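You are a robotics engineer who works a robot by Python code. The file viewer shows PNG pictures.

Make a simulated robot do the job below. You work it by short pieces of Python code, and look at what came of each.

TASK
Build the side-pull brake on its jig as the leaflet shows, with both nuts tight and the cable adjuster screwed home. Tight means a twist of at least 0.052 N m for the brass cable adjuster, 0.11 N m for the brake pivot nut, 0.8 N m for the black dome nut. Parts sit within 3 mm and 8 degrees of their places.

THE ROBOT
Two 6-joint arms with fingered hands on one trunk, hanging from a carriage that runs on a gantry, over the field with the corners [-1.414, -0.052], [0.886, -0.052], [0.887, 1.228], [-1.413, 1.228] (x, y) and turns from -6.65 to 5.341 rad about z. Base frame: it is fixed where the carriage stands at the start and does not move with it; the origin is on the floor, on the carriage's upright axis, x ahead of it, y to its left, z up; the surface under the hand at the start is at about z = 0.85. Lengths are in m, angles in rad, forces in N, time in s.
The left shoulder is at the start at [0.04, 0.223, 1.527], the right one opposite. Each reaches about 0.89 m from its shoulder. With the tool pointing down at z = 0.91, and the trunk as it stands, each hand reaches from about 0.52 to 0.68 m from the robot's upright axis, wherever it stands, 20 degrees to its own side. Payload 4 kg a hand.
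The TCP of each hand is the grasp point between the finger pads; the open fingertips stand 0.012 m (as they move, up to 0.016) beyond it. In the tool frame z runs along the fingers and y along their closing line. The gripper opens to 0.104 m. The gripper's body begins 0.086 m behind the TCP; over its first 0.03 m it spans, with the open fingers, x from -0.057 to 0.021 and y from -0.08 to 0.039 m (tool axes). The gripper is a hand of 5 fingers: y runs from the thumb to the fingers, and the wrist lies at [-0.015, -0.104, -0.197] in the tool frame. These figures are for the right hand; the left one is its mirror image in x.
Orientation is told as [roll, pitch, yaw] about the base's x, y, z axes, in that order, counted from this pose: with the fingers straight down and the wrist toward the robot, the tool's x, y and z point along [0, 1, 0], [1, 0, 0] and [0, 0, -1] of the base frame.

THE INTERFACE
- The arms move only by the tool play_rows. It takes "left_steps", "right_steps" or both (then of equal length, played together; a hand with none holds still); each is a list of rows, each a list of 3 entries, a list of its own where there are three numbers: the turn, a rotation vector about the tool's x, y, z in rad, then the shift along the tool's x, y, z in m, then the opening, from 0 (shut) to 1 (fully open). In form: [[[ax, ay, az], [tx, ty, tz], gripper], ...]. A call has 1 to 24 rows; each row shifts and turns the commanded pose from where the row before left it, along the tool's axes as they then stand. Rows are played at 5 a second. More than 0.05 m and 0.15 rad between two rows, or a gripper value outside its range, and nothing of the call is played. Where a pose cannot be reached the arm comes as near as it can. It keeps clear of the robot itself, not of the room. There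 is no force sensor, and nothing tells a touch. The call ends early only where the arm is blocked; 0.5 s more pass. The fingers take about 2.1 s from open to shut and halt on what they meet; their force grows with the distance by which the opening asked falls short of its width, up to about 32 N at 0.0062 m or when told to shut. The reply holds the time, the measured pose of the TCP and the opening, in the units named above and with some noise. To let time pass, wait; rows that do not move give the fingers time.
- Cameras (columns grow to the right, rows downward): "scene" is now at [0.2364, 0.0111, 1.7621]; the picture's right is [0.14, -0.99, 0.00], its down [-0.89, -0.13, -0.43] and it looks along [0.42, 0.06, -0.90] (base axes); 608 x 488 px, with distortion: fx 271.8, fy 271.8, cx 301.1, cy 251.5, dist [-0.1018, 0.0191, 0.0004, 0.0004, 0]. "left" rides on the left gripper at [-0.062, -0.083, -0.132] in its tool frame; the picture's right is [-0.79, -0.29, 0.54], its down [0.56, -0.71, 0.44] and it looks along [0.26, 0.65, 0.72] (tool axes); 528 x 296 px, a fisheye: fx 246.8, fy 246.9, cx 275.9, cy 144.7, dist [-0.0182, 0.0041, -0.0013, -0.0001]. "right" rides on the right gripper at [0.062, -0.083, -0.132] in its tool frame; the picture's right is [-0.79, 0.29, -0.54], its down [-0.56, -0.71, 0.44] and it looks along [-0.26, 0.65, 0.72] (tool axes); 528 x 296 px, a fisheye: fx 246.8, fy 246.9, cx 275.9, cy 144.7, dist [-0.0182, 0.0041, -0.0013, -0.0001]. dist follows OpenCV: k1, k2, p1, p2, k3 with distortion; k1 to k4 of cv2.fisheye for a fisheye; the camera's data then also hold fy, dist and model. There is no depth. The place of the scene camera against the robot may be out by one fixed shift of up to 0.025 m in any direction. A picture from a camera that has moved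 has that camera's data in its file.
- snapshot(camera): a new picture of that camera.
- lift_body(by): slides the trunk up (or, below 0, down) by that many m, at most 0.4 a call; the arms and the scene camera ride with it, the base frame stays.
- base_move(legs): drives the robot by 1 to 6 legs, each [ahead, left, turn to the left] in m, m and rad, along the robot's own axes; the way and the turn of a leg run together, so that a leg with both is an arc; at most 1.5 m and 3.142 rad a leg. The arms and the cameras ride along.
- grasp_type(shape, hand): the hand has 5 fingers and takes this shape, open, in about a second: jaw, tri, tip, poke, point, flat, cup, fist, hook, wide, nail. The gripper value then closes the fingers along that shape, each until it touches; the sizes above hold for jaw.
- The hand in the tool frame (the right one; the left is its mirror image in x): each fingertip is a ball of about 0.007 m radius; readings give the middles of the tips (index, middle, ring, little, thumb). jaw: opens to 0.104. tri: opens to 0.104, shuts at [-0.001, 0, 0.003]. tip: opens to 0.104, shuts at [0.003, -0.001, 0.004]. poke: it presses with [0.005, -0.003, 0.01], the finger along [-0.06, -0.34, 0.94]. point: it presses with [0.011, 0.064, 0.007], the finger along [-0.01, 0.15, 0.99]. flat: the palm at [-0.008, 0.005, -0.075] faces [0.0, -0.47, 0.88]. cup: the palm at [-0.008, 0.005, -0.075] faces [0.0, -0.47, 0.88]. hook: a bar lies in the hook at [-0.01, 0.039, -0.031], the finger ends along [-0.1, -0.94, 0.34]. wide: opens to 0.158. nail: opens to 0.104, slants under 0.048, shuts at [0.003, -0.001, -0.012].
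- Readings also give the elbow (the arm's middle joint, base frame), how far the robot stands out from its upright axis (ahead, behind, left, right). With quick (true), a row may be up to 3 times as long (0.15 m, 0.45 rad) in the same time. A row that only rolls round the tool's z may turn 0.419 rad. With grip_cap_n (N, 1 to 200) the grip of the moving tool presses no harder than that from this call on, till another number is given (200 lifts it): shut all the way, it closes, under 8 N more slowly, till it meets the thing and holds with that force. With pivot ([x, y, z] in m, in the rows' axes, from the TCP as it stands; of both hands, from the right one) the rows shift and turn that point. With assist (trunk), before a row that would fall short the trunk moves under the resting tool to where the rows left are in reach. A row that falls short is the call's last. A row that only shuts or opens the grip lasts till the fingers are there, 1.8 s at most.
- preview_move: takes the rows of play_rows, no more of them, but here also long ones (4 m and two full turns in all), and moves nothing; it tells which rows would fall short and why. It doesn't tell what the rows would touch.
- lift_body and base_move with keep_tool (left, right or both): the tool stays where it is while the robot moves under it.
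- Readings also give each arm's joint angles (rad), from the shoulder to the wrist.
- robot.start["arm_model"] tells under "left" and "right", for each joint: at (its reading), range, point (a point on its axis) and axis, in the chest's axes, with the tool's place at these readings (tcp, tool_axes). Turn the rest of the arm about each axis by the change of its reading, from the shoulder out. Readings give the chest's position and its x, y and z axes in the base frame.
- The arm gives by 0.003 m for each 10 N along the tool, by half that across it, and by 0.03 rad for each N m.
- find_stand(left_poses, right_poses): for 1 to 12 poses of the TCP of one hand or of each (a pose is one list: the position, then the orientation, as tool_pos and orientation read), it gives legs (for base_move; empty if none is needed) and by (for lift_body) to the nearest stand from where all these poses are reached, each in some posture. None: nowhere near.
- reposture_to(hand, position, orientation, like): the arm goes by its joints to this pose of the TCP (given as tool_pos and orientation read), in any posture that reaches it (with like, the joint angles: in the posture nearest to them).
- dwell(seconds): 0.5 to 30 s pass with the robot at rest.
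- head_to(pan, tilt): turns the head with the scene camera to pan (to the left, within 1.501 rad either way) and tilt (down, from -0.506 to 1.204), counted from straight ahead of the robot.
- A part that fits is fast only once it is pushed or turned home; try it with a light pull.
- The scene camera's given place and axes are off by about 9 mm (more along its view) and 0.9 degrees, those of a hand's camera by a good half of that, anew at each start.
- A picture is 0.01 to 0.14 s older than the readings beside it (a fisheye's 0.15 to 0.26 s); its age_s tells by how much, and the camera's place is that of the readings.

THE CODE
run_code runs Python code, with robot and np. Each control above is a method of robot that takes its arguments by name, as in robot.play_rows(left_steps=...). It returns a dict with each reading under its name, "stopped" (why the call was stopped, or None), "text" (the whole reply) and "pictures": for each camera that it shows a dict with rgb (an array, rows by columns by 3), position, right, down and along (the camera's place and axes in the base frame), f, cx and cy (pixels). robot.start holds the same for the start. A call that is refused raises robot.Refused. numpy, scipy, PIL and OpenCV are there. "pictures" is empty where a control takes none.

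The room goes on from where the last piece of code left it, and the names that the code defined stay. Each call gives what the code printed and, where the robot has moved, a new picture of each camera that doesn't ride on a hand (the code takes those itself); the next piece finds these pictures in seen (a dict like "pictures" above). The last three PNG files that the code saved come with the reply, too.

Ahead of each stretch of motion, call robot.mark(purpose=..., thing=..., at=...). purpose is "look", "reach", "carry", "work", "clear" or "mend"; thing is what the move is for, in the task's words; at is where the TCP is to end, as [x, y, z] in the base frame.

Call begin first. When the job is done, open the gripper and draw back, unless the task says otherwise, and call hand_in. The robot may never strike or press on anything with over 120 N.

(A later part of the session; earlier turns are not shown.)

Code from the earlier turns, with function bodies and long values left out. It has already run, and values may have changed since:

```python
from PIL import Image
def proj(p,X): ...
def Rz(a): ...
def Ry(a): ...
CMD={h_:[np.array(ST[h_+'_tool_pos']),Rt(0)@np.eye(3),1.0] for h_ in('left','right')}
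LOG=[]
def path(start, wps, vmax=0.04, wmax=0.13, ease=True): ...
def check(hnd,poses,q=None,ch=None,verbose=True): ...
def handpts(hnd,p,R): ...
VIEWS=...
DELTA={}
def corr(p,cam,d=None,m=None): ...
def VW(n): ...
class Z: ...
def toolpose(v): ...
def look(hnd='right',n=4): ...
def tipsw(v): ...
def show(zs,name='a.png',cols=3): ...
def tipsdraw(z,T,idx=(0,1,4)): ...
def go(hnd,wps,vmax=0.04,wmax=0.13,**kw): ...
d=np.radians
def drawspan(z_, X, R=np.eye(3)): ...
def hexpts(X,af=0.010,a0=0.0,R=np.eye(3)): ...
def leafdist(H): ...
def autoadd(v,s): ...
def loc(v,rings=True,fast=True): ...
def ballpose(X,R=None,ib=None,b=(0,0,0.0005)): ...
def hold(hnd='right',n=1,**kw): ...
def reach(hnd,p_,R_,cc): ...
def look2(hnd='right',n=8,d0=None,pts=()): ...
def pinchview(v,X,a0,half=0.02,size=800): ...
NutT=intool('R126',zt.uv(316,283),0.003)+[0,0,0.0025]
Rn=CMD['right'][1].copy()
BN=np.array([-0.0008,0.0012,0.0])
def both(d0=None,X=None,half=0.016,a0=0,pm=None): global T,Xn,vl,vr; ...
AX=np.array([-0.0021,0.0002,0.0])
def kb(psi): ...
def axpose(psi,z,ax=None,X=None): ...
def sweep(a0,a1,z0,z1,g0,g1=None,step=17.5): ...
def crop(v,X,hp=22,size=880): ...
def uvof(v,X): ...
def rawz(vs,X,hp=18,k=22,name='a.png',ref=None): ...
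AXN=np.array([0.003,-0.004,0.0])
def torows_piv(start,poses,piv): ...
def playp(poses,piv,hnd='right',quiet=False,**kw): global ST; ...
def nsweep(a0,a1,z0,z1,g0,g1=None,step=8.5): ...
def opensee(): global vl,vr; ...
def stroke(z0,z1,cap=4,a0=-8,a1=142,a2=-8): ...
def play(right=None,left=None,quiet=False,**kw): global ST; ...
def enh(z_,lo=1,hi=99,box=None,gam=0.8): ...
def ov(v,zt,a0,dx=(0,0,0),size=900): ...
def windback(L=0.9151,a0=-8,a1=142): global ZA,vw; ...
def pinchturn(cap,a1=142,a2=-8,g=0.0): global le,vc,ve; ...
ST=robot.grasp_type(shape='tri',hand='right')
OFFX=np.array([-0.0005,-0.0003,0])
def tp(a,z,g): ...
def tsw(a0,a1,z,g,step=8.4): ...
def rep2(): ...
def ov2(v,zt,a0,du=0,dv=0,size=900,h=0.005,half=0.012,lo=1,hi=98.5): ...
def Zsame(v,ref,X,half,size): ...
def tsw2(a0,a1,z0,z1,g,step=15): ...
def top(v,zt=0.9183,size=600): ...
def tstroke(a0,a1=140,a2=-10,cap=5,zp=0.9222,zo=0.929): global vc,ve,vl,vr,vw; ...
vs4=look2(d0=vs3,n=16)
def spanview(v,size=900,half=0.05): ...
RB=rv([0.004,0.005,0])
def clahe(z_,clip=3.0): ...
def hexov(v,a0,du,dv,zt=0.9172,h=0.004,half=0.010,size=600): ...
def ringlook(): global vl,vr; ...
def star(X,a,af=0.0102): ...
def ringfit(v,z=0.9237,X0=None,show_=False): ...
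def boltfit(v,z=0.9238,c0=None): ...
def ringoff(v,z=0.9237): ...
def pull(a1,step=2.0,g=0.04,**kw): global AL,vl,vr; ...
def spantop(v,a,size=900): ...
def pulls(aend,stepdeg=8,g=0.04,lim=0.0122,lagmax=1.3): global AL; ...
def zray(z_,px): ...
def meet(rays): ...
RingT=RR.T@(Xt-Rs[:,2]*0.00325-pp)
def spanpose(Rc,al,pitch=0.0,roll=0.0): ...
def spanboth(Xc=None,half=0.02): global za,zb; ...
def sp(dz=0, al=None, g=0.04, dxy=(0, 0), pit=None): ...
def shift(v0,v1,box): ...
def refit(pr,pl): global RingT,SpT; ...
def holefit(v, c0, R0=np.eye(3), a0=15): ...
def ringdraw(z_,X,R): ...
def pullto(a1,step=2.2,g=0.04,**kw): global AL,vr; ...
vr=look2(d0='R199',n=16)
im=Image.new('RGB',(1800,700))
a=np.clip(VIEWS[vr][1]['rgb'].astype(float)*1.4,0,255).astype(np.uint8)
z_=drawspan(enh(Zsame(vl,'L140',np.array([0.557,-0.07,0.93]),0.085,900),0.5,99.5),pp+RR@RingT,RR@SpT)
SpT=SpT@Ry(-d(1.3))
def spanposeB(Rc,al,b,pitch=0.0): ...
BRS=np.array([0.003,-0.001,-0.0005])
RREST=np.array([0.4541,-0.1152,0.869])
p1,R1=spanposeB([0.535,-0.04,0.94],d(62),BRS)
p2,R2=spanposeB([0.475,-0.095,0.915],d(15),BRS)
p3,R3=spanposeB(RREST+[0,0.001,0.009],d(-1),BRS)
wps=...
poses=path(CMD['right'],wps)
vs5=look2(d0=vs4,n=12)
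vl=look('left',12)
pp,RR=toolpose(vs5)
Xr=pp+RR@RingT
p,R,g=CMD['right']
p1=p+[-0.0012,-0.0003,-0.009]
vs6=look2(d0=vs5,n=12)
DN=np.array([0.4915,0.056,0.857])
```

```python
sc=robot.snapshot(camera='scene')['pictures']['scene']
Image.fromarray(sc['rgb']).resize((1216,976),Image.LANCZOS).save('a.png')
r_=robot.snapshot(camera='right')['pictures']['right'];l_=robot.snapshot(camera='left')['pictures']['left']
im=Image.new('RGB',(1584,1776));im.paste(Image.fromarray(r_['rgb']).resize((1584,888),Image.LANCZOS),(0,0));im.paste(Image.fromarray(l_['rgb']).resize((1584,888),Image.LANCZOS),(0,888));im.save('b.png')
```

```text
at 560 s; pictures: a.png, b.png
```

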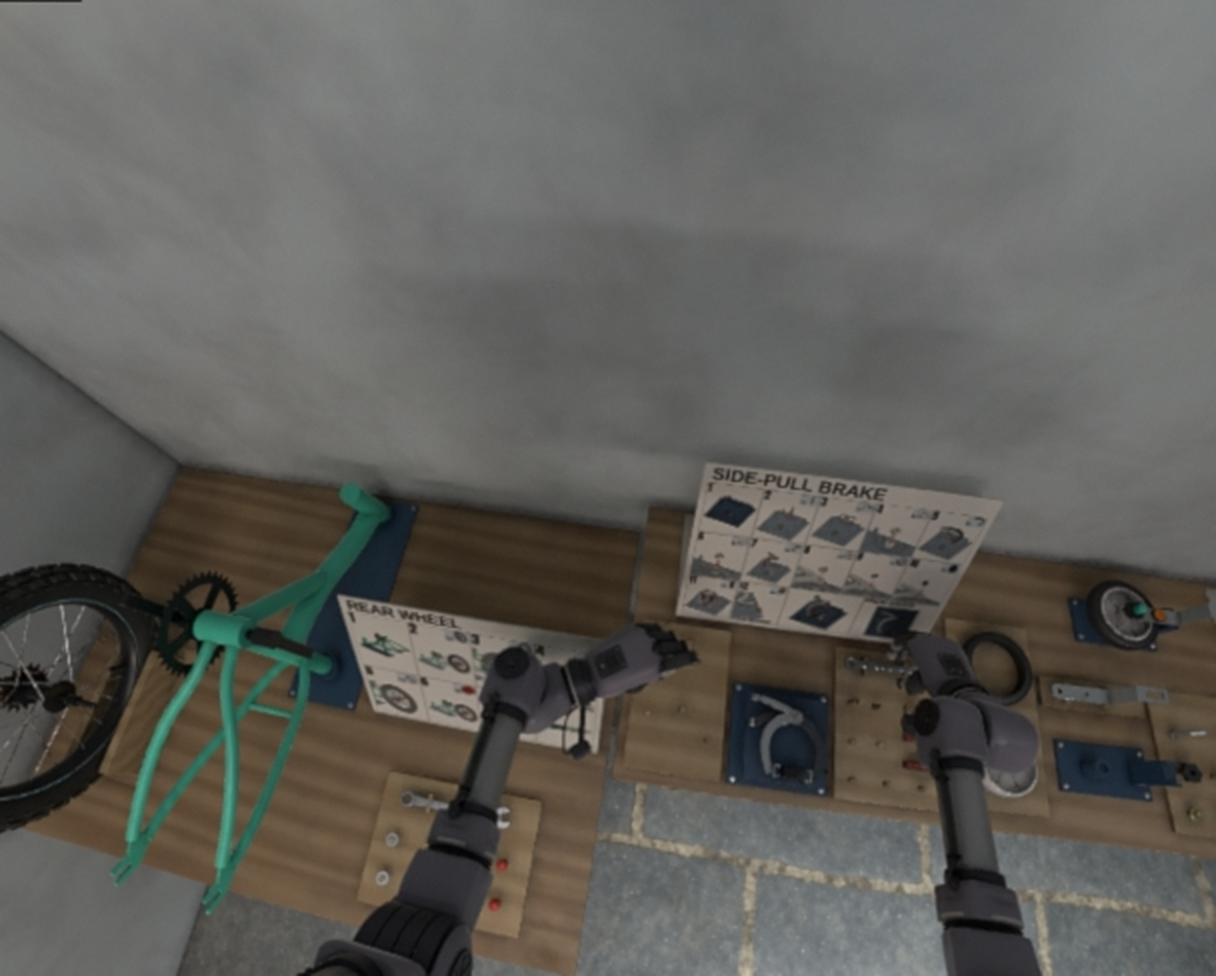

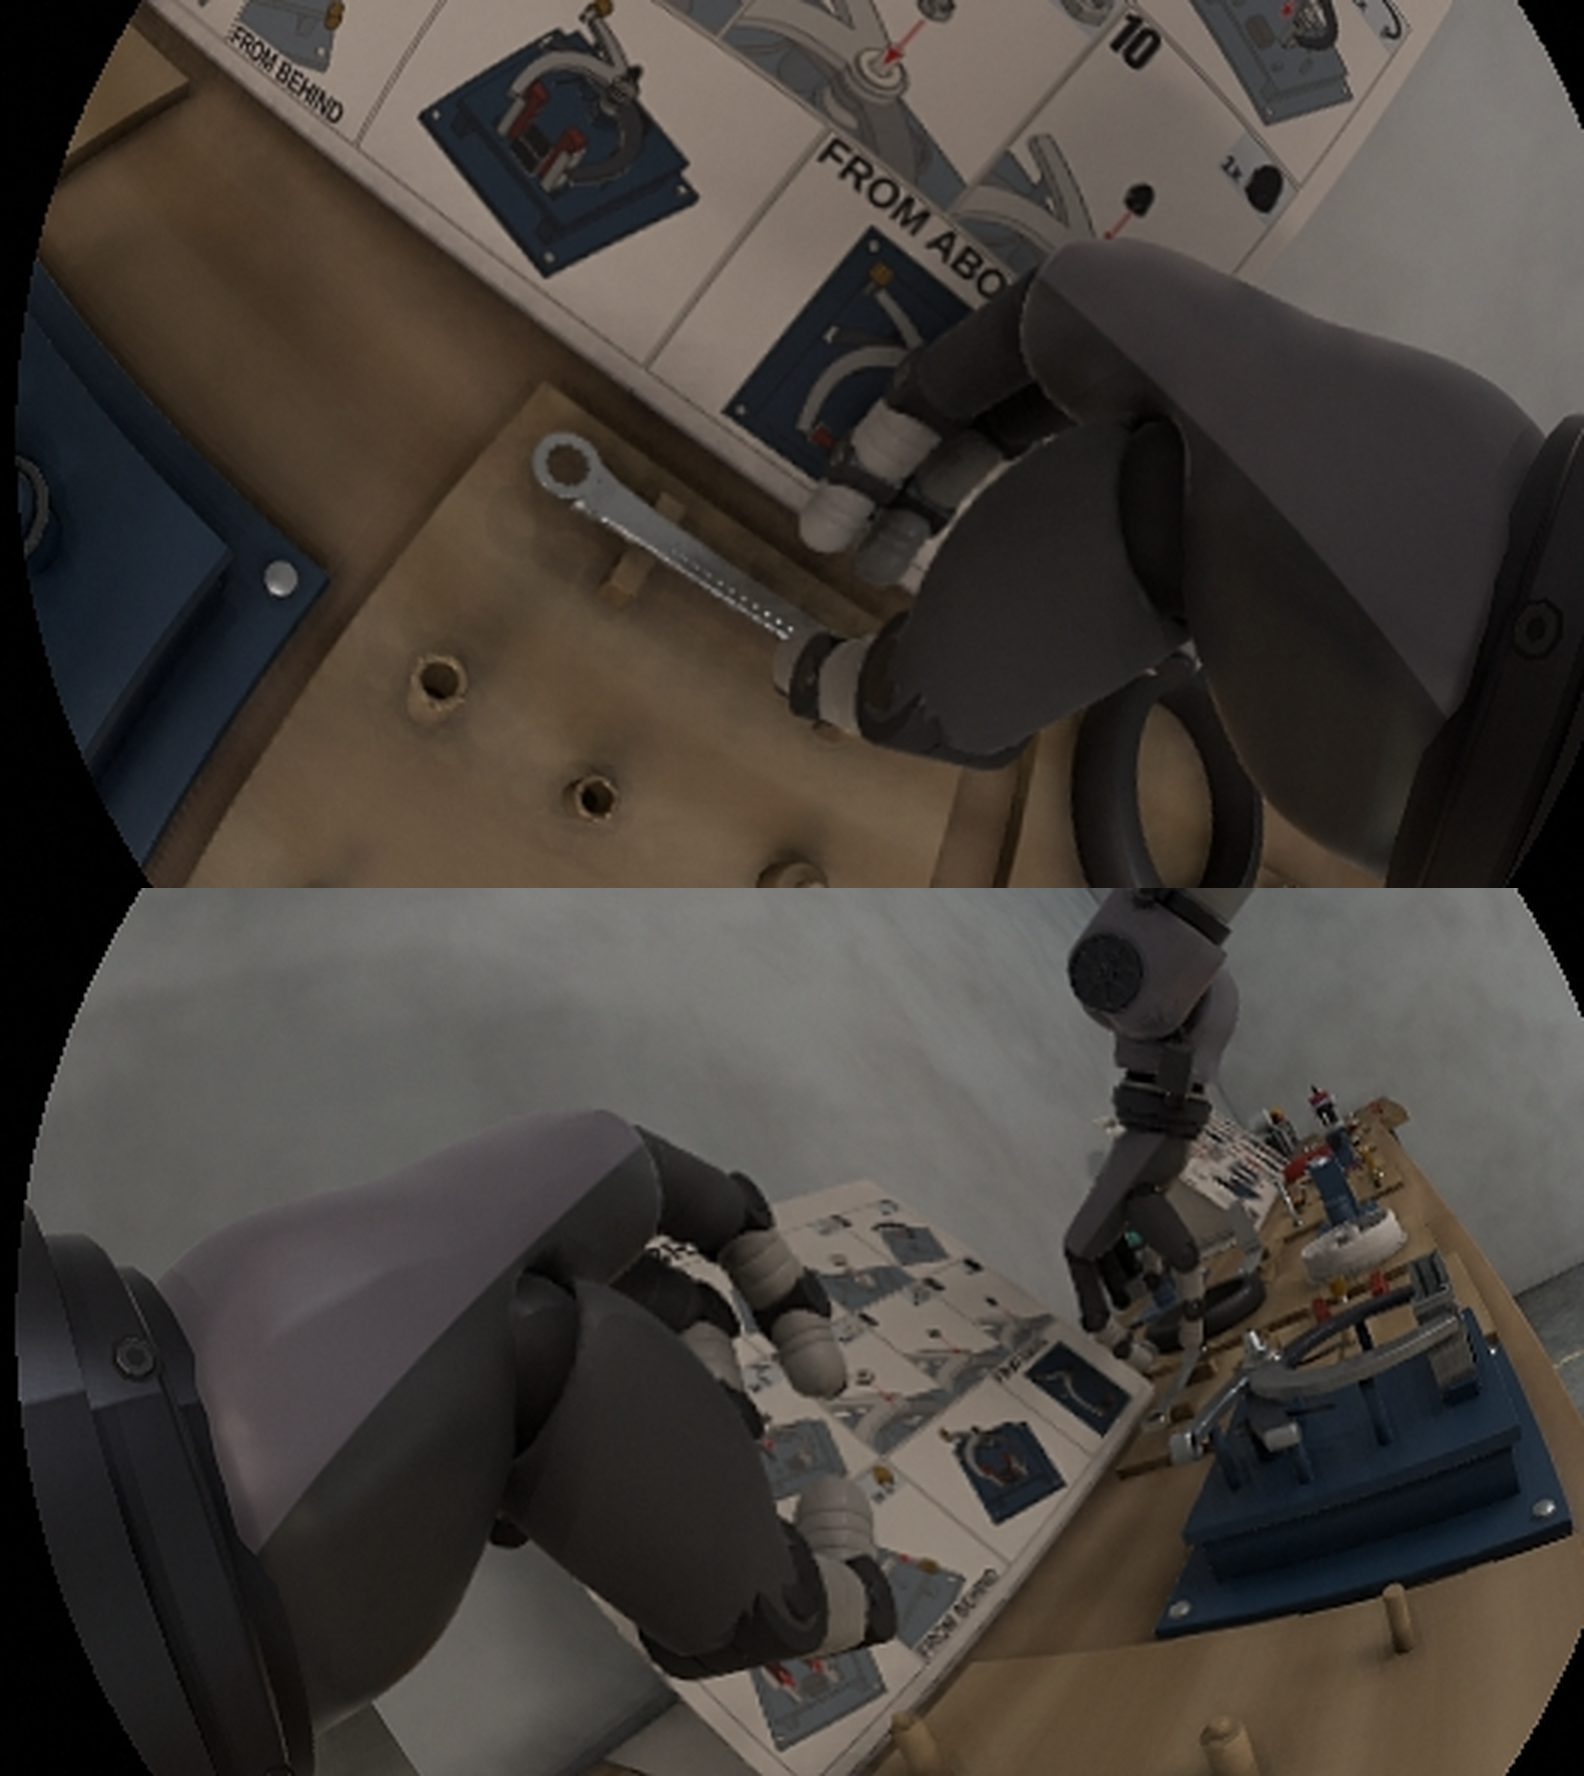

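```python
DN2=np.array([0.490,0.057,0.857])
good=[]
for v,(cam,p) in VIEWS.items():
    if cam!='right' or v.startswith('_'):continue
    P=VW(v);uv=proj(P,DN2);dist=np.linalg.norm(P['position']-DN2)
    if 20<uv[0]<508 and 8<uv[1]<288 and dist<0.25:
        dd=P['position']-DN2
        good.append((v,round(dist,3),int(np.degrees(np.arctan2(dd[1],dd[0]))),int(np.degrees(np.arcsin(dd[2]/dist))),uv.round(0).tolist()))
for g_ in good:print(g_)
```

```text
('R5', np.float64(0.239), -178, 80, [112.0, 223.0])
('R6', np.float64(0.192), -168, 77, [97.0, 216.0])
('R7', np.float64(0.192), -166, 77, [96.0, 218.0])
('R8', np.float64(0.21), -166, 78, [98.0, 221.0])
('R9', np.float64(0.19), -172, 79, [103.0, 220.0])
('R10', np.float64(0.19), -172, 79, [103.0, 220.0])
('R11', np.float64(0.206), -173, 80, [106.0, 223.0])
('R12', np.float64(0.212), -174, 80, [107.0, 224.0])
('R13', np.float64(0.195), -166, 56, [139.0, 114.0])
('R14', np.float64(0.206), -166, 59, [136.0, 123.0])
('R16', np.float64(0.228), 6, 74, [178.0, 263.0])
('R17', np.float64(0.209), 5, 73, [178.0, 270.0])
('R19', np.float64(0.213), 79, 82, [161.0, 270.0])
('R20', np.float64(0.219), 165, 71, [180.0, 203.0])
('R21', np.float64(0.16), 132, 61, [169.0, 146.0])
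('R22', np.float64(0.148), 133, 59, [170.0, 137.0])
('R23', np.float64(0.15), 134, 60, [168.0, 137.0])
('R24', np.float64(0.204), 169, 45, [251.0, 113.0])
('R25', np.float64(0.193), 169, 41, [264.0, 101.0])
('R26', np.float64(0.193), 169, 41, [263.0, 99.0])
('R27', np.float64(0.207), 169, 45, [251.0, 114.0])
('R31', np.float64(0.166), 134, 60, [119.0, 129.0])
('R32', np.float64(0.149), 133, 58, [119.0, 118.0])
('R33', np.float64(0.149), 134, 58, [119.0, 119.0])
('R34', np.float64(0.169), 132, 61, [122.0, 132.0])
('R88', np.float64(0.229), -77, 61, [56.0, 248.0])
('R89', np.float64(0.17), -71, 59, [51.0, 260.0])
('R90', np.float64(0.161), -70, 58, [45.0, 261.0])
('R91', np.float64(0.16), -71, 58, [45.0, 259.0])
('R92', np.float64(0.205), -74, 63, [65.0, 261.0])
('R92b', np.float64(0.205), -74, 63, [65.0, 261.0])
('R93', np.float64(0.238), -93, 63, [161.0, 170.0])
('R94', np.float64(0.237), -92, 61, [160.0, 163.0])
('R95', np.float64(0.236), -92, 61, [160.0, 163.0])
('R102', np.float64(0.217), -114, 62, [139.0, 148.0])
('R103', np.float64(0.217), -115, 62, [140.0, 150.0])
('R104', np.float64(0.233), 155, 69, [170.0, 204.0])
('R105', np.float64(0.168), 80, 74, [173.0, 208.0])
('R106', np.float64(0.154), 83, 74, [168.0, 209.0])
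('R107', np.float64(0.152), 79, 71, [179.0, 204.0])
('R108', np.float64(0.155), 80, 71, [180.0, 200.0])
('R109', np.float64(0.167), 80, 73, [175.0, 205.0])
('R110', np.float64(0.155), 75, 73, [180.0, 208.0])
('R111', np.float64(0.159), 87, 66, [184.0, 175.0])
('R112', np.float64(0.208), 169, 35, [174.0, 71.0])
('R113', np.float64(0.214), 168, 31, [188.0, 54.0])
('R114', np.float64(0.226), 161, 29, [185.0, 43.0])
('R115', np.float64(0.233), -82, 41, [346.0, 274.0])
('R116', np.float64(0.215), -82, 34, [375.0, 269.0])
('R117', np.float64(0.216), -82, 34, [376.0, 268.0])
('R118', np.float64(0.204), -82, 37, [366.0, 272.0])
('R119', np.float64(0.207), -82, 38, [357.0, 273.0])
('R120', np.float64(0.19), -77, 47, [319.0, 265.0])
('R121', np.float64(0.188), -78, 46, [323.0, 265.0])
('R122', np.float64(0.195), -78, 48, [313.0, 268.0])
('R123', np.float64(0.155), 93, 70, [179.0, 211.0])
('R124', np.float64(0.149), 92, 70, [182.0, 209.0])
('R124b', np.float64(0.149), 92, 70, [182.0, 209.0])
('R125', np.float64(0.15), 93, 70, [180.0, 209.0])
('R126', np.float64(0.153), 93, 70, [180.0, 210.0])
('R127', np.float64(0.156), 93, 71, [179.0, 212.0])
('R128', np.float64(0.189), 149, 58, [193.0, 158.0])
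('R129', np.float64(0.225), -118, 66, [143.0, 168.0])
('R129b', np.float64(0.225), -118, 66, [143.0, 168.0])
('R135', np.float64(0.22), -114, 65, [150.0, 153.0])
('R136', np.float64(0.223), -114, 65, [152.0, 154.0])
('R140', np.float64(0.212), -109, 63, [151.0, 143.0])
('R146', np.float64(0.209), -107, 61, [153.0, 137.0])
('R147', np.float64(0.212), -107, 62, [153.0, 140.0])
('R148', np.float64(0.212), -107, 62, [153.0, 140.0])
('R151', np.float64(0.214), -107, 62, [151.0, 141.0])
('R152', np.float64(0.211), -107, 62, [153.0, 139.0])
('R155', np.float64(0.206), -153, 82, [132.0, 231.0])
('R156', np.float64(0.203), -150, 82, [131.0, 228.0])
('R161', np.float64(0.225), -112, 63, [155.0, 149.0])
('R162', np.float64(0.223), -112, 63, [157.0, 147.0])
('R165', np.float64(0.225), -112, 64, [155.0, 149.0])
('R166', np.float64(0.224), -112, 63, [157.0, 147.0])
('R169', np.float64(0.209), -133, 76, [131.0, 199.0])
('R170', np.float64(0.207), -134, 75, [133.0, 196.0])
('R173', np.float64(0.224), -111, 63, [153.0, 149.0])
('R176', np.float64(0.223), -111, 64, [152.0, 148.0])
('R184', np.float64(0.211), -125, 82, [96.0, 248.0])
('R185', np.float64(0.205), -117, 75, [76.0, 219.0])
('R186', np.float64(0.2), -118, 74, [75.0, 218.0])
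('R187', np.float64(0.199), -118, 75, [77.0, 220.0])
('R188', np.float64(0.194), -121, 80, [80.0, 231.0])
('R189', np.float64(0.194), -118, 79, [76.0, 229.0])
('R190', np.float64(0.188), 23, 85, [119.0, 272.0])
('R191', np.float64(0.189), 20, 85, [118.0, 273.0])
('R192', np.float64(0.19), 22, 84, [122.0, 274.0])
('R193', np.float64(0.191), 25, 79, [147.0, 285.0])
('R194', np.float64(0.215), 5, 60, [237.0, 265.0])
('R195', np.float64(0.214), 5, 60, [237.0, 265.0])
('R196', np.float64(0.22), 12, 66, [210.0, 280.0])
('R197', np.float64(0.225), -105, 64, [71.0, 157.0])
('R198', np.float64(0.216), -105, 64, [69.0, 159.0])
('R199', np.float64(0.209), -107, 65, [66.0, 167.0])
('R200', np.float64(0.193), -120, 79, [82.0, 234.0])
('R201', np.float64(0.192), 29, 80, [144.0, 283.0])
('R202', np.float64(0.219), 7, 60, [239.0, 261.0])
('R203', np.float64(0.219), 7, 60, [239.0, 261.0])
('R204', np.float64(0.216), 9, 60, [236.0, 264.0])
('R205', np.float64(0.225), -104, 65, [70.0, 164.0])
('R206', np.float64(0.212), -105, 65, [65.0, 155.0])
('R207', np.float64(0.211), -104, 66, [64.0, 158.0])
('R208', np.float64(0.2), -108, 69, [59.0, 165.0])
('R209', np.float64(0.2), -108, 69, [59.0, 165.0])
('R210', np.float64(0.215), -101, 63, [67.0, 145.0])
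('R211', np.float64(0.215), -101, 64, [67.0, 145.0])
('R212', np.float64(0.216), -103, 64, [69.0, 144.0])
('R213', np.float64(0.212), -103, 63, [68.0, 141.0])
('R214', np.float64(0.207), -107, 65, [63.0, 157.0])
('R215', np.float64(0.203), -108, 68, [62.0, 168.0])
('R216', np.float64(0.202), -109, 69, [61.0, 175.0])
('R217', np.float64(0.201), -109, 69, [61.0, 176.0])
('R218', np.float64(0.221), -108, 69, [65.0, 173.0])
at 560 s; pictures: none, as the robot has not moved
```

```python
vs=['R124','R128','R112','R155','R169','R218','R192','R105','R104']
def drawdome(z_,X,a0=0,R=np.eye(3),col=(0,255,0)):
    X=np.array(X) # bottom centre
    z_.line(hexpts(X,0.010,a0,R),(255,0,255));z_.line(hexpts(X+R@[0,0,0.0055],0.010,a0,R),col);z_.ball(X+R@[0,0,0.0062],0.00465,(0,255,255));return z_
zs=[]
for v in vs:
    z_=Z(v,[0.490,0.057,0.857],0.022,'side',660,gain=4.5)
    z_.line([[0.4858,0.02,0.852],[0.4858,0.092,0.852],[0.52,0.092,0.852]],(255,255,0));z_.line([[0.5,0.02,0.88],[0.5,0.0825,0.88]],(255,128,0))
    zs.append(z_)
show(zs)
```

```text
at 560 s; pictures: a.png
```

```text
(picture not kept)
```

```python
last=None
for i,(k,p,R,s_) in enumerate(LOG):
    if k!='right':continue
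    T_=np.array(s_['right_fingertips'])*1000
    key=(s_['right_shape'],round(s_['right_width'],3))
    if s_['right_shape'] in('nail','tip') and key!=last:
        print(i,s_['time_s'],s_['right_shape'],s_['right_width'],p.round(4),np.round(s_['right_orientation'],2),T_[0].round(1),T_[4].round(1),'gap %.1f'%np.linalg.norm(T_[0]-T_[4]))
    last=key
print(NutT,Rn,BN,AXN,AX,OFFX)
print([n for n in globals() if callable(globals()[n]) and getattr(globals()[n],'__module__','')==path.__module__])
```

```text
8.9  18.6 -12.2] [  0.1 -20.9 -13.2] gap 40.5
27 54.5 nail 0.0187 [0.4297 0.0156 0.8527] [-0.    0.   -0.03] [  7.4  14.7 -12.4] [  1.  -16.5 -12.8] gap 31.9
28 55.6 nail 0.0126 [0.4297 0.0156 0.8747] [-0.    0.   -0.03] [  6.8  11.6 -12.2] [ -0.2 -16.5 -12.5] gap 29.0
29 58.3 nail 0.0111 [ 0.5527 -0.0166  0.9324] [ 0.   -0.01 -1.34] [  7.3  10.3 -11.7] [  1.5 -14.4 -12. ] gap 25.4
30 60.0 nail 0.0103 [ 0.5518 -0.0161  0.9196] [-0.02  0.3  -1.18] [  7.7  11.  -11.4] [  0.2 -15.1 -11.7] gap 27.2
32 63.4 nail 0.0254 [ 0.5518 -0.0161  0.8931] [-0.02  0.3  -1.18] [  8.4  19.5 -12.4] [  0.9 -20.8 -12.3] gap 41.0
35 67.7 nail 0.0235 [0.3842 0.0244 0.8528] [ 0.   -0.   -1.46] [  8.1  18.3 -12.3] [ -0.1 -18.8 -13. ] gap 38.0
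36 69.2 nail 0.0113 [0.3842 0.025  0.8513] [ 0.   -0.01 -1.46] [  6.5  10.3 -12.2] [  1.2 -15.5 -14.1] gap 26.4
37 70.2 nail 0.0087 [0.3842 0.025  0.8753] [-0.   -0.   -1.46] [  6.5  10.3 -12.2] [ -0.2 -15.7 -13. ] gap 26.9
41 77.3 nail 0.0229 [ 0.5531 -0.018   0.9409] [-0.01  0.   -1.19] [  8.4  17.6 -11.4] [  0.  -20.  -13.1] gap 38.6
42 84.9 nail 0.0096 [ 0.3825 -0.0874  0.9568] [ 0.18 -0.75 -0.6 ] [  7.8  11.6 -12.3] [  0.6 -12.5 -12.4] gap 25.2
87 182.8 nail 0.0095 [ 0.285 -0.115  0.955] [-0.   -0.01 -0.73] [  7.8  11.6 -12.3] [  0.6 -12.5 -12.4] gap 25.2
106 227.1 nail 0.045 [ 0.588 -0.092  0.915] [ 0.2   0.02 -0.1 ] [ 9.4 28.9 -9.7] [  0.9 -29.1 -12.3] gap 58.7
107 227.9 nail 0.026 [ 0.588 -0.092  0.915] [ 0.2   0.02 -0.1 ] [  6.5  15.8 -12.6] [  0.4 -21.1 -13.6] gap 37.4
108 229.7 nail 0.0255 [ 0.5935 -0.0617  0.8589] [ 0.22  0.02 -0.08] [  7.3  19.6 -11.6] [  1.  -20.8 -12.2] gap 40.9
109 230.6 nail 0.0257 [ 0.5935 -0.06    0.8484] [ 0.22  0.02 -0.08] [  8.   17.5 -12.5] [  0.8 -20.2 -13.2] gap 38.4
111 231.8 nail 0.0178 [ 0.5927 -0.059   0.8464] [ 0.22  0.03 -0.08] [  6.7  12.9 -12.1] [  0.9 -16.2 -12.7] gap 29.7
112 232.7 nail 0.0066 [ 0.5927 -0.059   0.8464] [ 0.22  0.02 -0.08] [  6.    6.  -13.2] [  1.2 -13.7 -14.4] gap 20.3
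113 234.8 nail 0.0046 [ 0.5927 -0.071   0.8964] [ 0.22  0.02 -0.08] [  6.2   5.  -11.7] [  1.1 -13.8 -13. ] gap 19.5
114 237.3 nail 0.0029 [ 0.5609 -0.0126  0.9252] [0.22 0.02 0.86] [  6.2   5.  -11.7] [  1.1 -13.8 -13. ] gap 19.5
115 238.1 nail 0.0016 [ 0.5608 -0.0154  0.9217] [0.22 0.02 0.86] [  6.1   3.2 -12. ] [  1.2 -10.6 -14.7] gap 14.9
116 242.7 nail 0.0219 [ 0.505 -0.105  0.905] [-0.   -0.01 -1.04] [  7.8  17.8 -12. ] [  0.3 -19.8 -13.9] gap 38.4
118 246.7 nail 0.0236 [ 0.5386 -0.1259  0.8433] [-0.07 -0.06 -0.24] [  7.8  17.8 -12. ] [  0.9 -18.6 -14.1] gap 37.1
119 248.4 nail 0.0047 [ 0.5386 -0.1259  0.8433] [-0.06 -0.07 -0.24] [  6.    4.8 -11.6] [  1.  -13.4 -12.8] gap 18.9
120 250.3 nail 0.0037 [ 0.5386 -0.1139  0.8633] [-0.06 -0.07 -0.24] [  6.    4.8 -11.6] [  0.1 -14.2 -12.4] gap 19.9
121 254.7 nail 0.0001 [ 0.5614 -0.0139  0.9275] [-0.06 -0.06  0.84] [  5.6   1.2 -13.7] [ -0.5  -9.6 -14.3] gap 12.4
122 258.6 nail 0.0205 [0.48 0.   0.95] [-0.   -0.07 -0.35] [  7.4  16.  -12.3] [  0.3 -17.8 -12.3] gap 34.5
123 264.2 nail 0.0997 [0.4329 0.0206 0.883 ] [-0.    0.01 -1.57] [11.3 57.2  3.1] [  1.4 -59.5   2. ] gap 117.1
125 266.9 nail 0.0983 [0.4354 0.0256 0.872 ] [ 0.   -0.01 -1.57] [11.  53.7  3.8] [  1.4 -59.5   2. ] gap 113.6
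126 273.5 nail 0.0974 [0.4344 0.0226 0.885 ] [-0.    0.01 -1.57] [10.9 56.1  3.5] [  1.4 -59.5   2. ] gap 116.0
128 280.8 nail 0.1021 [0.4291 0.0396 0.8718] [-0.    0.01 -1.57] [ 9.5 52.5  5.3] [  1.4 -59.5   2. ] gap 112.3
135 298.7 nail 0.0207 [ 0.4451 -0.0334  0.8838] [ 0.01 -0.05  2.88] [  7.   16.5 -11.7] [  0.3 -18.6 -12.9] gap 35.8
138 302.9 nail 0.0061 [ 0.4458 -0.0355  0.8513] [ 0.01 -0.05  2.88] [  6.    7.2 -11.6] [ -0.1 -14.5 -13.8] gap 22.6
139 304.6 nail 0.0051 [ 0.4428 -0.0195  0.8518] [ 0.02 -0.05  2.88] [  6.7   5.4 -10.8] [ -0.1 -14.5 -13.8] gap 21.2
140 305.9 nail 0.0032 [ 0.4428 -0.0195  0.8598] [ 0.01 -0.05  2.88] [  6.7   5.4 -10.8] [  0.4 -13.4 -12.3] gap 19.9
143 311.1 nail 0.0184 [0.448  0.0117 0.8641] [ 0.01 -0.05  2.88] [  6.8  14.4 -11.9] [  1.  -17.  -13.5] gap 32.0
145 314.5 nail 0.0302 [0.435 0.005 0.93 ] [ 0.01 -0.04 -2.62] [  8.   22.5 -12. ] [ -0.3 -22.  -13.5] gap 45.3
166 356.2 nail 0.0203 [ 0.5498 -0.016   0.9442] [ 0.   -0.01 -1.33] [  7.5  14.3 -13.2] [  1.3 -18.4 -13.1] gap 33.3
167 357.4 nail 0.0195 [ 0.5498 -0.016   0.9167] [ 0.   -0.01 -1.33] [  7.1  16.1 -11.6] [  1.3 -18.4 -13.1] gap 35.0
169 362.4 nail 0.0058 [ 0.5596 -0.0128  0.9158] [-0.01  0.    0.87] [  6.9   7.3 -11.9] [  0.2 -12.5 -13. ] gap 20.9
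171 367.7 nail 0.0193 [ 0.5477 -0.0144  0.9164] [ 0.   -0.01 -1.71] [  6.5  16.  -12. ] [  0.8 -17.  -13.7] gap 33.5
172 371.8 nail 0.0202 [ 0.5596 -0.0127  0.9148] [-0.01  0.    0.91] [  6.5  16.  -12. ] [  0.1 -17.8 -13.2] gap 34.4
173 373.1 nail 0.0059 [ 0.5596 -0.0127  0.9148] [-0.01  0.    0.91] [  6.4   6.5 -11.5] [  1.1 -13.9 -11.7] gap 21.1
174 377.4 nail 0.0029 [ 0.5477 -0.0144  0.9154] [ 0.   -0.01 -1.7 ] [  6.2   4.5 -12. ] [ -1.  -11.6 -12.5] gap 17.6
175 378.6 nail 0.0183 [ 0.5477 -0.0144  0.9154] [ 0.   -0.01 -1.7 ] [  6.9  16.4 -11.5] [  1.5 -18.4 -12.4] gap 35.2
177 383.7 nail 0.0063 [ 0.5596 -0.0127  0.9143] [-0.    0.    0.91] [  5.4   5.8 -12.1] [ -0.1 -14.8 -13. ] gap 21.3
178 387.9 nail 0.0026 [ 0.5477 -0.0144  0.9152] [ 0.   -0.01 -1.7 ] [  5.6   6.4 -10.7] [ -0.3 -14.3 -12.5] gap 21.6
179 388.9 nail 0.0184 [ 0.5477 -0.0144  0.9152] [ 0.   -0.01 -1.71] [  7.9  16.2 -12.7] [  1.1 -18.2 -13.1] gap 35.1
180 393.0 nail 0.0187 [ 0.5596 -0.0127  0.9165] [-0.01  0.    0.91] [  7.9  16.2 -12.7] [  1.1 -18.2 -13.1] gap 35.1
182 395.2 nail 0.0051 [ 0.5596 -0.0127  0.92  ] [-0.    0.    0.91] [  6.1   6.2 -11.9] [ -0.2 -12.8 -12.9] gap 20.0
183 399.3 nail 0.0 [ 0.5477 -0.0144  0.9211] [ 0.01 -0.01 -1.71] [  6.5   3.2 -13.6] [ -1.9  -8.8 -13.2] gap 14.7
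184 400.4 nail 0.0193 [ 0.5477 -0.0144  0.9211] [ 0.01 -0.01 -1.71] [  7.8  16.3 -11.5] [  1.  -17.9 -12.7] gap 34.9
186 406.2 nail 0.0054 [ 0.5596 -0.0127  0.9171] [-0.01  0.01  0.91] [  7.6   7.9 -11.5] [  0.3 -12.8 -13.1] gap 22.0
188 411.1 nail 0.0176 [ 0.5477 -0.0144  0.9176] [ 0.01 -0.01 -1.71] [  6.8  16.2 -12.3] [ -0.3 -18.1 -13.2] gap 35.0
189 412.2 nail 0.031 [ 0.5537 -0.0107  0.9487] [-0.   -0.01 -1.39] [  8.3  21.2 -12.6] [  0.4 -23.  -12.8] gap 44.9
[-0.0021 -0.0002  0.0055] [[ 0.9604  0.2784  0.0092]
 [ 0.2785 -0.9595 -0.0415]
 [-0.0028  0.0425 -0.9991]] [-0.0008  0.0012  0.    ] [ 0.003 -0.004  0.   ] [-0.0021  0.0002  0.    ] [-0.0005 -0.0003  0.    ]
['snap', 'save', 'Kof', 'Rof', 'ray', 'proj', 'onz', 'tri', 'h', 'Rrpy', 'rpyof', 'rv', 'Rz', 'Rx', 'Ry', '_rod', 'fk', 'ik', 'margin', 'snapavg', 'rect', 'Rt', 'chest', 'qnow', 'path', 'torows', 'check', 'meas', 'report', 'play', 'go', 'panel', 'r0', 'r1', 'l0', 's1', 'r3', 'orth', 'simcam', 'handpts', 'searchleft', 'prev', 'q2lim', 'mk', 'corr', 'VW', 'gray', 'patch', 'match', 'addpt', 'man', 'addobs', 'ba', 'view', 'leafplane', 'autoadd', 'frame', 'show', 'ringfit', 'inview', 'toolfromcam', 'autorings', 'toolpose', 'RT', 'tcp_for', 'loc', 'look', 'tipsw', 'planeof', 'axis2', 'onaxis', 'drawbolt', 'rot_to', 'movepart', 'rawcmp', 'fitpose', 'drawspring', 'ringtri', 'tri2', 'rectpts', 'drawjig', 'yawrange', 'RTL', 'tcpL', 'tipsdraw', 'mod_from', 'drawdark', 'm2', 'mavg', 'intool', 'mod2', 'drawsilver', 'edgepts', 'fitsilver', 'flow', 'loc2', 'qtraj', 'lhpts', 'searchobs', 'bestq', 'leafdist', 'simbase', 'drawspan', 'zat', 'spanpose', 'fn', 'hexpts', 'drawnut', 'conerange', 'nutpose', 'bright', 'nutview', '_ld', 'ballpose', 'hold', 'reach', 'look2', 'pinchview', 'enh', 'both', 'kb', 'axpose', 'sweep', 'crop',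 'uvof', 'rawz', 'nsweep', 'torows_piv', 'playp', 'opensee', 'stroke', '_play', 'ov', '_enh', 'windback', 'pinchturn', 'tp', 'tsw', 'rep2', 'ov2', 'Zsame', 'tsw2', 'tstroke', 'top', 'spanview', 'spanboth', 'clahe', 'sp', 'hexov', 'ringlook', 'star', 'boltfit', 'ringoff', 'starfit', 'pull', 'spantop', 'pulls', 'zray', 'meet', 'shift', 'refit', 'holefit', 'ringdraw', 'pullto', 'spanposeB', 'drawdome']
at 560 s; pictures: none, as the robot has not moved
```

```python
def drawdome(z_,X,a0=0,R=np.eye(3),hh=0.005,hc=0.00725,r=0.00475):
    X=np.array(X) # bottom centre
    z_.line(hexpts(X,0.010,a0,R),(255,0,255));z_.line(hexpts(X+R@[0,0,hh],0.010,a0,R),(0,255,0));z_.ball(X+R@[0,0,hc],r,(0,255,255));return z_
vs=['R112','R113','R114','R25','R27','R13','R116','R118','R120','R128','R124','R155']
zs=[]
for v in vs:
    z_=Z(v,[0.490,0.057,0.858],0.012,'side',490,gain=4.5);drawdome(z_,[0.490,0.057,0.852]);zs.append(z_)
show(zs,cols=4)
```

```text
at 560 s; pictures: a.png
```

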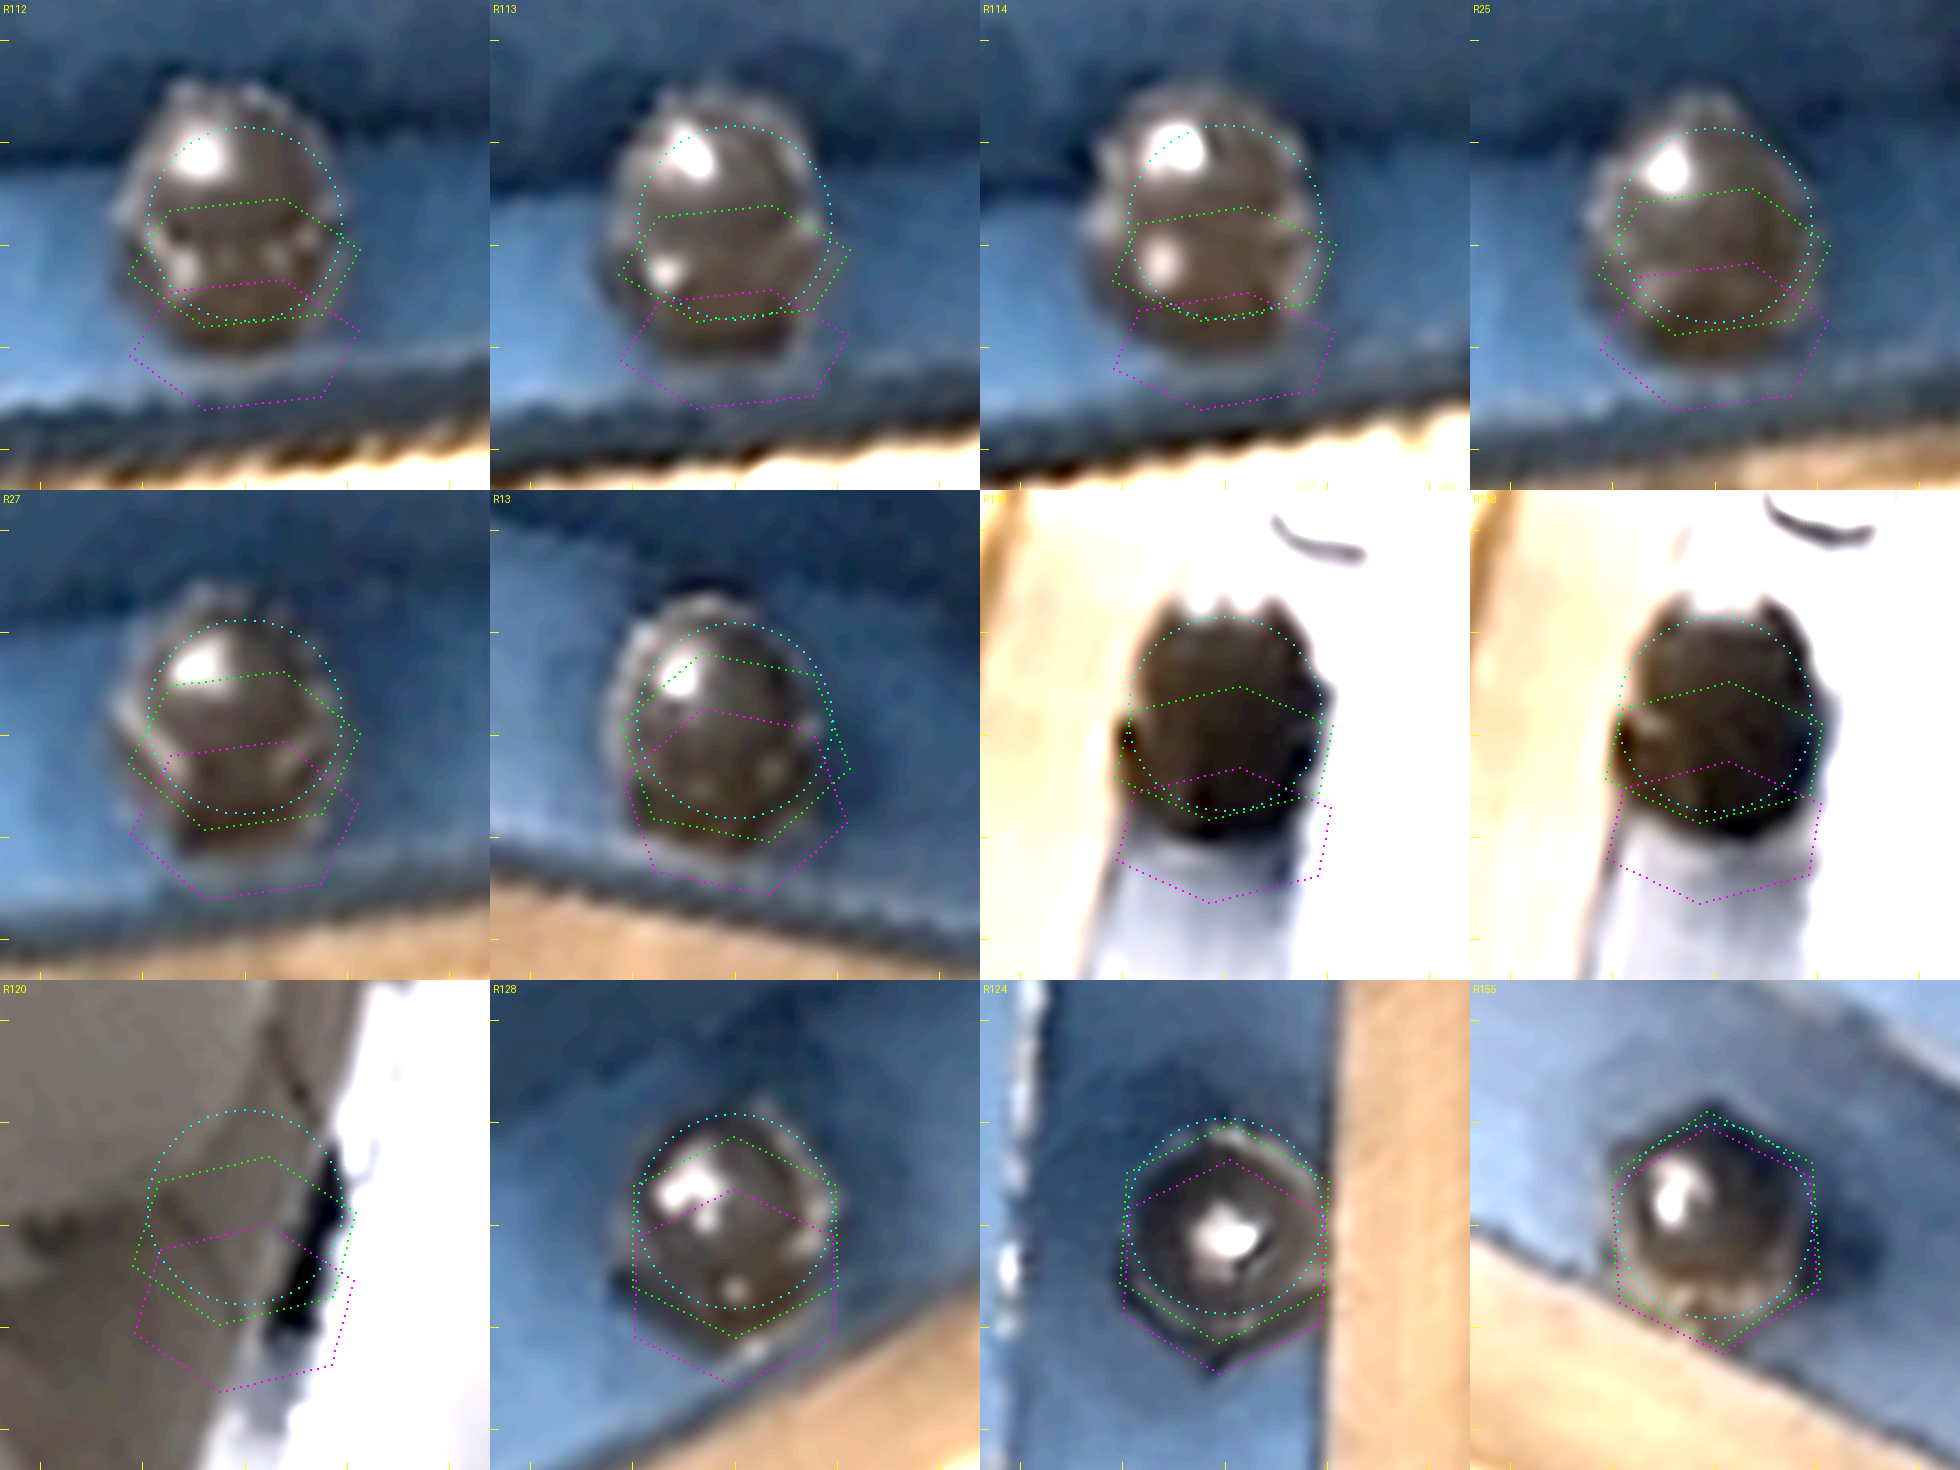

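```python
L_=[]
keys=list(VIEWS.keys())
for i,v in enumerate(keys):
    cam,p=VIEWS[v]
    if cam=='right' and not v.startswith('_') and v[1:].isdigit() and 140<int(v[1:])<182:
        nxt=keys[i+1] if i+1<len(keys) else None
        L_.append((v,nxt,p['cmd'][0].round(4),round(p['cmd'][2],2),int(np.degrees(np.arctan2(p['cmd'][1][1,0],p['cmd'][1][0,0]))),(p['tips'][[0,1,4]]*1000).round(0).tolist()))
for l in L_:print(*l)
```

```text
Traceback (most recent call last):
  File "code324", line 7, in <module>
    L_.append((v,nxt,p['cmd'][0].round(4),round(p['cmd'][2],2),int(np.degrees(np.arctan2(p['cmd'][1][1,0],p['cmd'][1][0,0]))),(p['tips'][[0,1,4]]*1000).round(0).tolist()))
                                                ~~~~~~~~^^^
IndexError: tuple index out of range
at 560 s; pictures: none, as the robot has not moved
```

```python
for i,v in enumerate(keys):
    cam,p=VIEWS[v]
    if cam=='right' and not v.startswith('_') and v[1:].isdigit() and 128<int(v[1:])<186:
        nxt=keys[i+1] if i+1<len(keys) else None
        print(v,nxt,p['cmd'][0].round(4),int(np.degrees(np.arctan2(p['cmd'][1][1,0],p['cmd'][1][0,0]))),(p['tips'][[0,1,4]]*1000).round(0).tolist())
```

```text
R129 L110 [ 0.5539 -0.0118  0.9361] 132 [[6.0, 8.0, 3.0], [-10.0, 8.0, 4.0], [-0.0, -9.0, 4.0]]
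R130 L111 [ 0.5574 -0.013   0.9371] 12 [[6.0, 9.0, 4.0], [-10.0, 9.0, 4.0], [-0.0, -9.0, 4.0]]
R131 L112 [ 0.5537 -0.0102  0.9371] 12 [[6.0, 9.0, 4.0], [-10.0, 9.0, 4.0], [-0.0, -9.0, 4.0]]
R132 L113 [ 0.5537 -0.01    0.9316] 12 [[6.0, 10.0, 4.0], [-11.0, 10.0, 4.0], [0.0, -11.0, 3.0]]
R133 L114 [ 0.5537 -0.01    0.9316] 12 [[7.0, 16.0, 4.0], [-10.0, 16.0, 4.0], [0.0, -17.0, 3.0]]
R134 L115 [ 0.5537 -0.01    0.9316] 12 [[7.0, 16.0, 4.0], [-10.0, 16.0, 4.0], [0.0, -17.0, 3.0]]
R135 L116 [ 0.5529 -0.0126  0.9269] 136 [[7.0, 16.0, 4.0], [-10.0, 16.0, 4.0], [0.0, -17.0, 3.0]]
R136 R137 [ 0.5529 -0.0126  0.9269] 136 [[6.0, 11.0, 4.0], [-9.0, 9.0, 3.0], [0.0, -10.0, 3.0]]
R137 L117 [ 0.5533 -0.011   0.9278] -7 [[6.0, 10.0, 3.0], [-10.0, 8.0, 3.0], [0.0, -9.0, 2.0]]
R138 L118 [ 0.5537 -0.0107  0.9287] 12 [[7.0, 16.0, 4.0], [-10.0, 16.0, 4.0], [-0.0, -17.0, 3.0]]
R139 L119 [ 0.5498 -0.016   0.9167] 14 [[7.0, 16.0, -12.0], [-10.0, -4.0, -47.0], [1.0, -18.0, -13.0]]
R140 R141 [ 0.5596 -0.0128  0.9158] 140 [[7.0, 7.0, -12.0], [-11.0, -4.0, -52.0], [0.0, -12.0, -13.0]]
R141 L120 [ 0.5477 -0.0144  0.9164] -7 [[7.0, 7.0, -12.0], [-10.0, -3.0, -55.0], [0.0, -12.0, -13.0]]
R142 L121 [ 0.5477 -0.0144  0.9164] -7 [[6.0, 16.0, -12.0], [-11.0, -4.0, -49.0], [1.0, -17.0, -14.0]]
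R143 L122 [ 0.5477 -0.0144  0.9154] -7 [[7.0, 16.0, -12.0], [-10.0, -4.0, -47.0], [2.0, -18.0, -12.0]]
R144 L123 [ 0.5477 -0.0144  0.9152] -7 [[8.0, 16.0, -13.0], [-9.0, -4.0, -47.0], [1.0, -18.0, -13.0]]
R145 L124 [ 0.5477 -0.0144  0.9152] -7 [[8.0, 16.0, -13.0], [-9.0, -4.0, -47.0], [1.0, -18.0, -13.0]]
R146 L125 [ 0.5596 -0.0127  0.9165] 142 [[8.0, 16.0, -13.0], [-9.0, -4.0, -47.0], [1.0, -18.0, -13.0]]
R147 R148 [ 0.5596 -0.0127  0.92  ] 142 [[8.0, 16.0, -13.0], [-9.0, -4.0, -47.0], [1.0, -18.0, -13.0]]
R148 R149 [ 0.5596 -0.0127  0.92  ] 142 [[6.0, 6.0, -12.0], [-9.0, -3.0, -51.0], [-0.0, -13.0, -13.0]]
R149 L126 [ 0.5477 -0.0144  0.9211] -7 [[6.0, 3.0, -14.0], [-10.0, -1.0, -58.0], [-2.0, -9.0, -13.0]]
R150 L127 [ 0.5477 -0.0144  0.9211] -7 [[8.0, 16.0, -12.0], [-10.0, -4.0, -47.0], [1.0, -18.0, -13.0]]
R151 R152 [ 0.5596 -0.0127  0.9205] 142 [[8.0, 16.0, -12.0], [-10.0, -4.0, -47.0], [0.0, -19.0, -13.0]]
R152 R153 [ 0.5596 -0.0127  0.9171] 142 [[8.0, 8.0, -12.0], [-10.0, -4.0, -52.0], [0.0, -13.0, -13.0]]
R153 L128 [ 0.5477 -0.0144  0.9176] -7 [[6.0, 6.0, -12.0], [-10.0, -3.0, -58.0], [0.0, -12.0, -14.0]]
R154 L129 [ 0.5477 -0.0144  0.9176] -7 [[7.0, 16.0, -12.0], [-10.0, -4.0, -47.0], [-0.0, -18.0, -13.0]]
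R155 R156 [ 0.5532 -0.011   0.9341] 95 [[6.0, 16.0, 4.0], [-9.0, 17.0, 3.0], [-0.0, -17.0, 3.0]]
R156 L130 [ 0.5527 -0.0113  0.9211] 95 [[7.0, 8.0, 5.0], [-10.0, 4.0, 4.0], [-0.0, -12.0, 4.0]]
R157 R158 [ 0.5533 -0.0107  0.9225] 45 [[6.0, 9.0, 6.0], [-10.0, -1.0, 2.0], [2.0, -9.0, 4.0]]
R158 L131 [ 0.5528 -0.0113  0.9228] -9 [[5.0, 10.0, 6.0], [-10.0, -3.0, 0.0], [3.0, -8.0, 4.0]]
R159 L132 [ 0.5528 -0.0113  0.9293] -9 [[7.0, 16.0, 4.0], [-10.0, 16.0, 3.0], [0.0, -15.0, 4.0]]
R160 L133 [ 0.5528 -0.0113  0.9293] -9 [[7.0, 16.0, 4.0], [-10.0, 16.0, 3.0], [0.0, -15.0, 4.0]]
R161 R162 [ 0.5524 -0.0131  0.9293] 140 [[7.0, 16.0, 4.0], [-10.0, 16.0, 3.0], [-0.0, -17.0, 3.0]]
R162 R163 [ 0.5524 -0.0131  0.9231] 140 [[6.0, 11.0, 4.0], [-10.0, 10.0, 4.0], [1.0, -6.0, 1.0]]
R163 R164 [ 0.5528 -0.0113  0.9241] -9 [[6.0, 8.0, 3.0], [-10.0, 7.0, 3.0], [0.0, -7.0, 2.0]]
R164 L134 [ 0.5528 -0.0113  0.9293] -9 [[8.0, 16.0, 5.0], [-10.0, 16.0, 4.0], [0.0, -17.0, 3.0]]
R165 R166 [ 0.5524 -0.0131  0.9293] 140 [[8.0, 16.0, 5.0], [-10.0, 16.0, 4.0], [0.0, -17.0, 3.0]]
R166 R167 [ 0.5524 -0.0131  0.9225] 140 [[6.0, 9.0, 3.0], [-11.0, 6.0, 3.0], [1.0, -5.0, 2.0]]
R167 R168 [ 0.5528 -0.0113  0.9235] -9 [[5.0, 8.0, 4.0], [-11.0, 6.0, 3.0], [0.0, -7.0, 2.0]]
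R168 L135 [ 0.5528 -0.0113  0.9293] -9 [[7.0, 15.0, 4.0], [-9.0, 17.0, 3.0], [1.0, -17.0, 2.0]]
R169 R170 [ 0.5526 -0.0117  0.9295] 110 [[7.0, 15.0, 4.0], [-9.0, 17.0, 3.0], [1.0, -17.0, 2.0]]
R170 R171 [ 0.5526 -0.0117  0.9227] 110 [[6.0, 8.0, 3.0], [-10.0, 7.0, 3.0], [0.0, -6.0, 3.0]]
R171 R172 [ 0.5533 -0.0109  0.9233] 20 [[5.0, 11.0, 4.0], [-10.0, 9.0, 5.0], [-1.0, -9.0, 2.0]]
R172 L136 [ 0.5533 -0.0109  0.9291] 20 [[7.0, 16.0, 4.0], [-10.0, 17.0, 4.0], [0.0, -16.0, 3.0]]
R173 R174 [ 0.5524 -0.0131  0.9293] 140 [[7.0, 16.0, 4.0], [-10.0, 17.0, 4.0], [0.0, -16.0, 3.0]]
R174 R175 [ 0.5528 -0.0113  0.9235] -9 [[6.0, 9.0, 3.0], [-10.0, 6.0, 3.0], [-0.0, -6.0, 0.0]]
R175 L137 [ 0.5528 -0.0113  0.9293] -9 [[7.0, 16.0, 4.0], [-10.0, 16.0, 4.0], [-0.0, -18.0, 4.0]]
R176 R177 [ 0.5524 -0.0131  0.9293] 140 [[7.0, 16.0, 4.0], [-10.0, 16.0, 4.0], [-0.0, -17.0, 2.0]]
R177 R178 [ 0.5533 -0.0109  0.9229] 20 [[6.0, 7.0, 2.0], [-10.0, 9.0, 2.0], [-0.0, -6.0, 0.0]]
R178 L138 [ 0.5533 -0.0109  0.9291] 20 [[7.0, 14.0, 4.0], [-10.0, 16.0, 4.0], [-0.0, -17.0, 3.0]]
R179 R180 [ 0.5533 -0.0109  0.9511] 20 [[7.0, 18.0, 4.0], [-10.0, 18.0, 4.0], [0.0, -18.0, 4.0]]
R180 R181 [ 0.3895 -0.1125  0.8958] 0 [[7.0, 18.0, 4.0], [-10.0, 18.0, 4.0], [0.0, -18.0, 4.0]]
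R181 R182 [ 0.3865 -0.1137  0.8751] 0 [[7.0, 18.0, 4.0], [-10.0, 18.0, 4.0], [0.0, -18.0, 4.0]]
R182 R183 [ 0.3865 -0.1137  0.8743] 0 [[6.0, 10.0, 4.0], [-10.0, 11.0, 4.0], [-0.0, -10.0, 2.0]]
R183 R184 [ 0.3865 -0.1117  0.8923] 0 [[6.0, 10.0, 4.0], [-10.0, 11.0, 4.0], [-0.0, -10.0, 2.0]]
R184 L139 [ 0.5151 -0.0643  0.9397] 59 [[6.0, 10.0, 4.0], [-10.0, 11.0, 4.0], [-0.0, -10.0, 2.0]]
R185 L140 [ 0.5306 -0.0737  0.9292] 75 [[6.0, 10.0, 4.0], [-10.0, 11.0, 4.0], [-0.0, -10.0, 2.0]]
at 560 s; pictures: none, as the robot has not moved
```

```python
zs=[]
for a,b in [('R164','L134'),('R135','L116')]:
    pp,RR=toolpose(a);X=pp+RR@[0,0,-0.022]
    for v in (a,b):
        z_=Z(v,X,0.045,'side',950,gain=3)
        T_=tipsw(a);tipsdraw(z_,T_)
        for zz in (0,-0.01,-0.02,-0.03,-0.04):
            z_.line([pp+RR@[0.006,-0.04,zz],pp+RR@[0.006,0.04,zz]],(255,255,0))
        z_.line([pp+RR@[0.006,0,0],pp+RR@[0.006,0,-0.05]],(255,255,0))
        zs.append(z_)
show(zs,cols=2)
```

```text
at 560 s; pictures: a.png
```

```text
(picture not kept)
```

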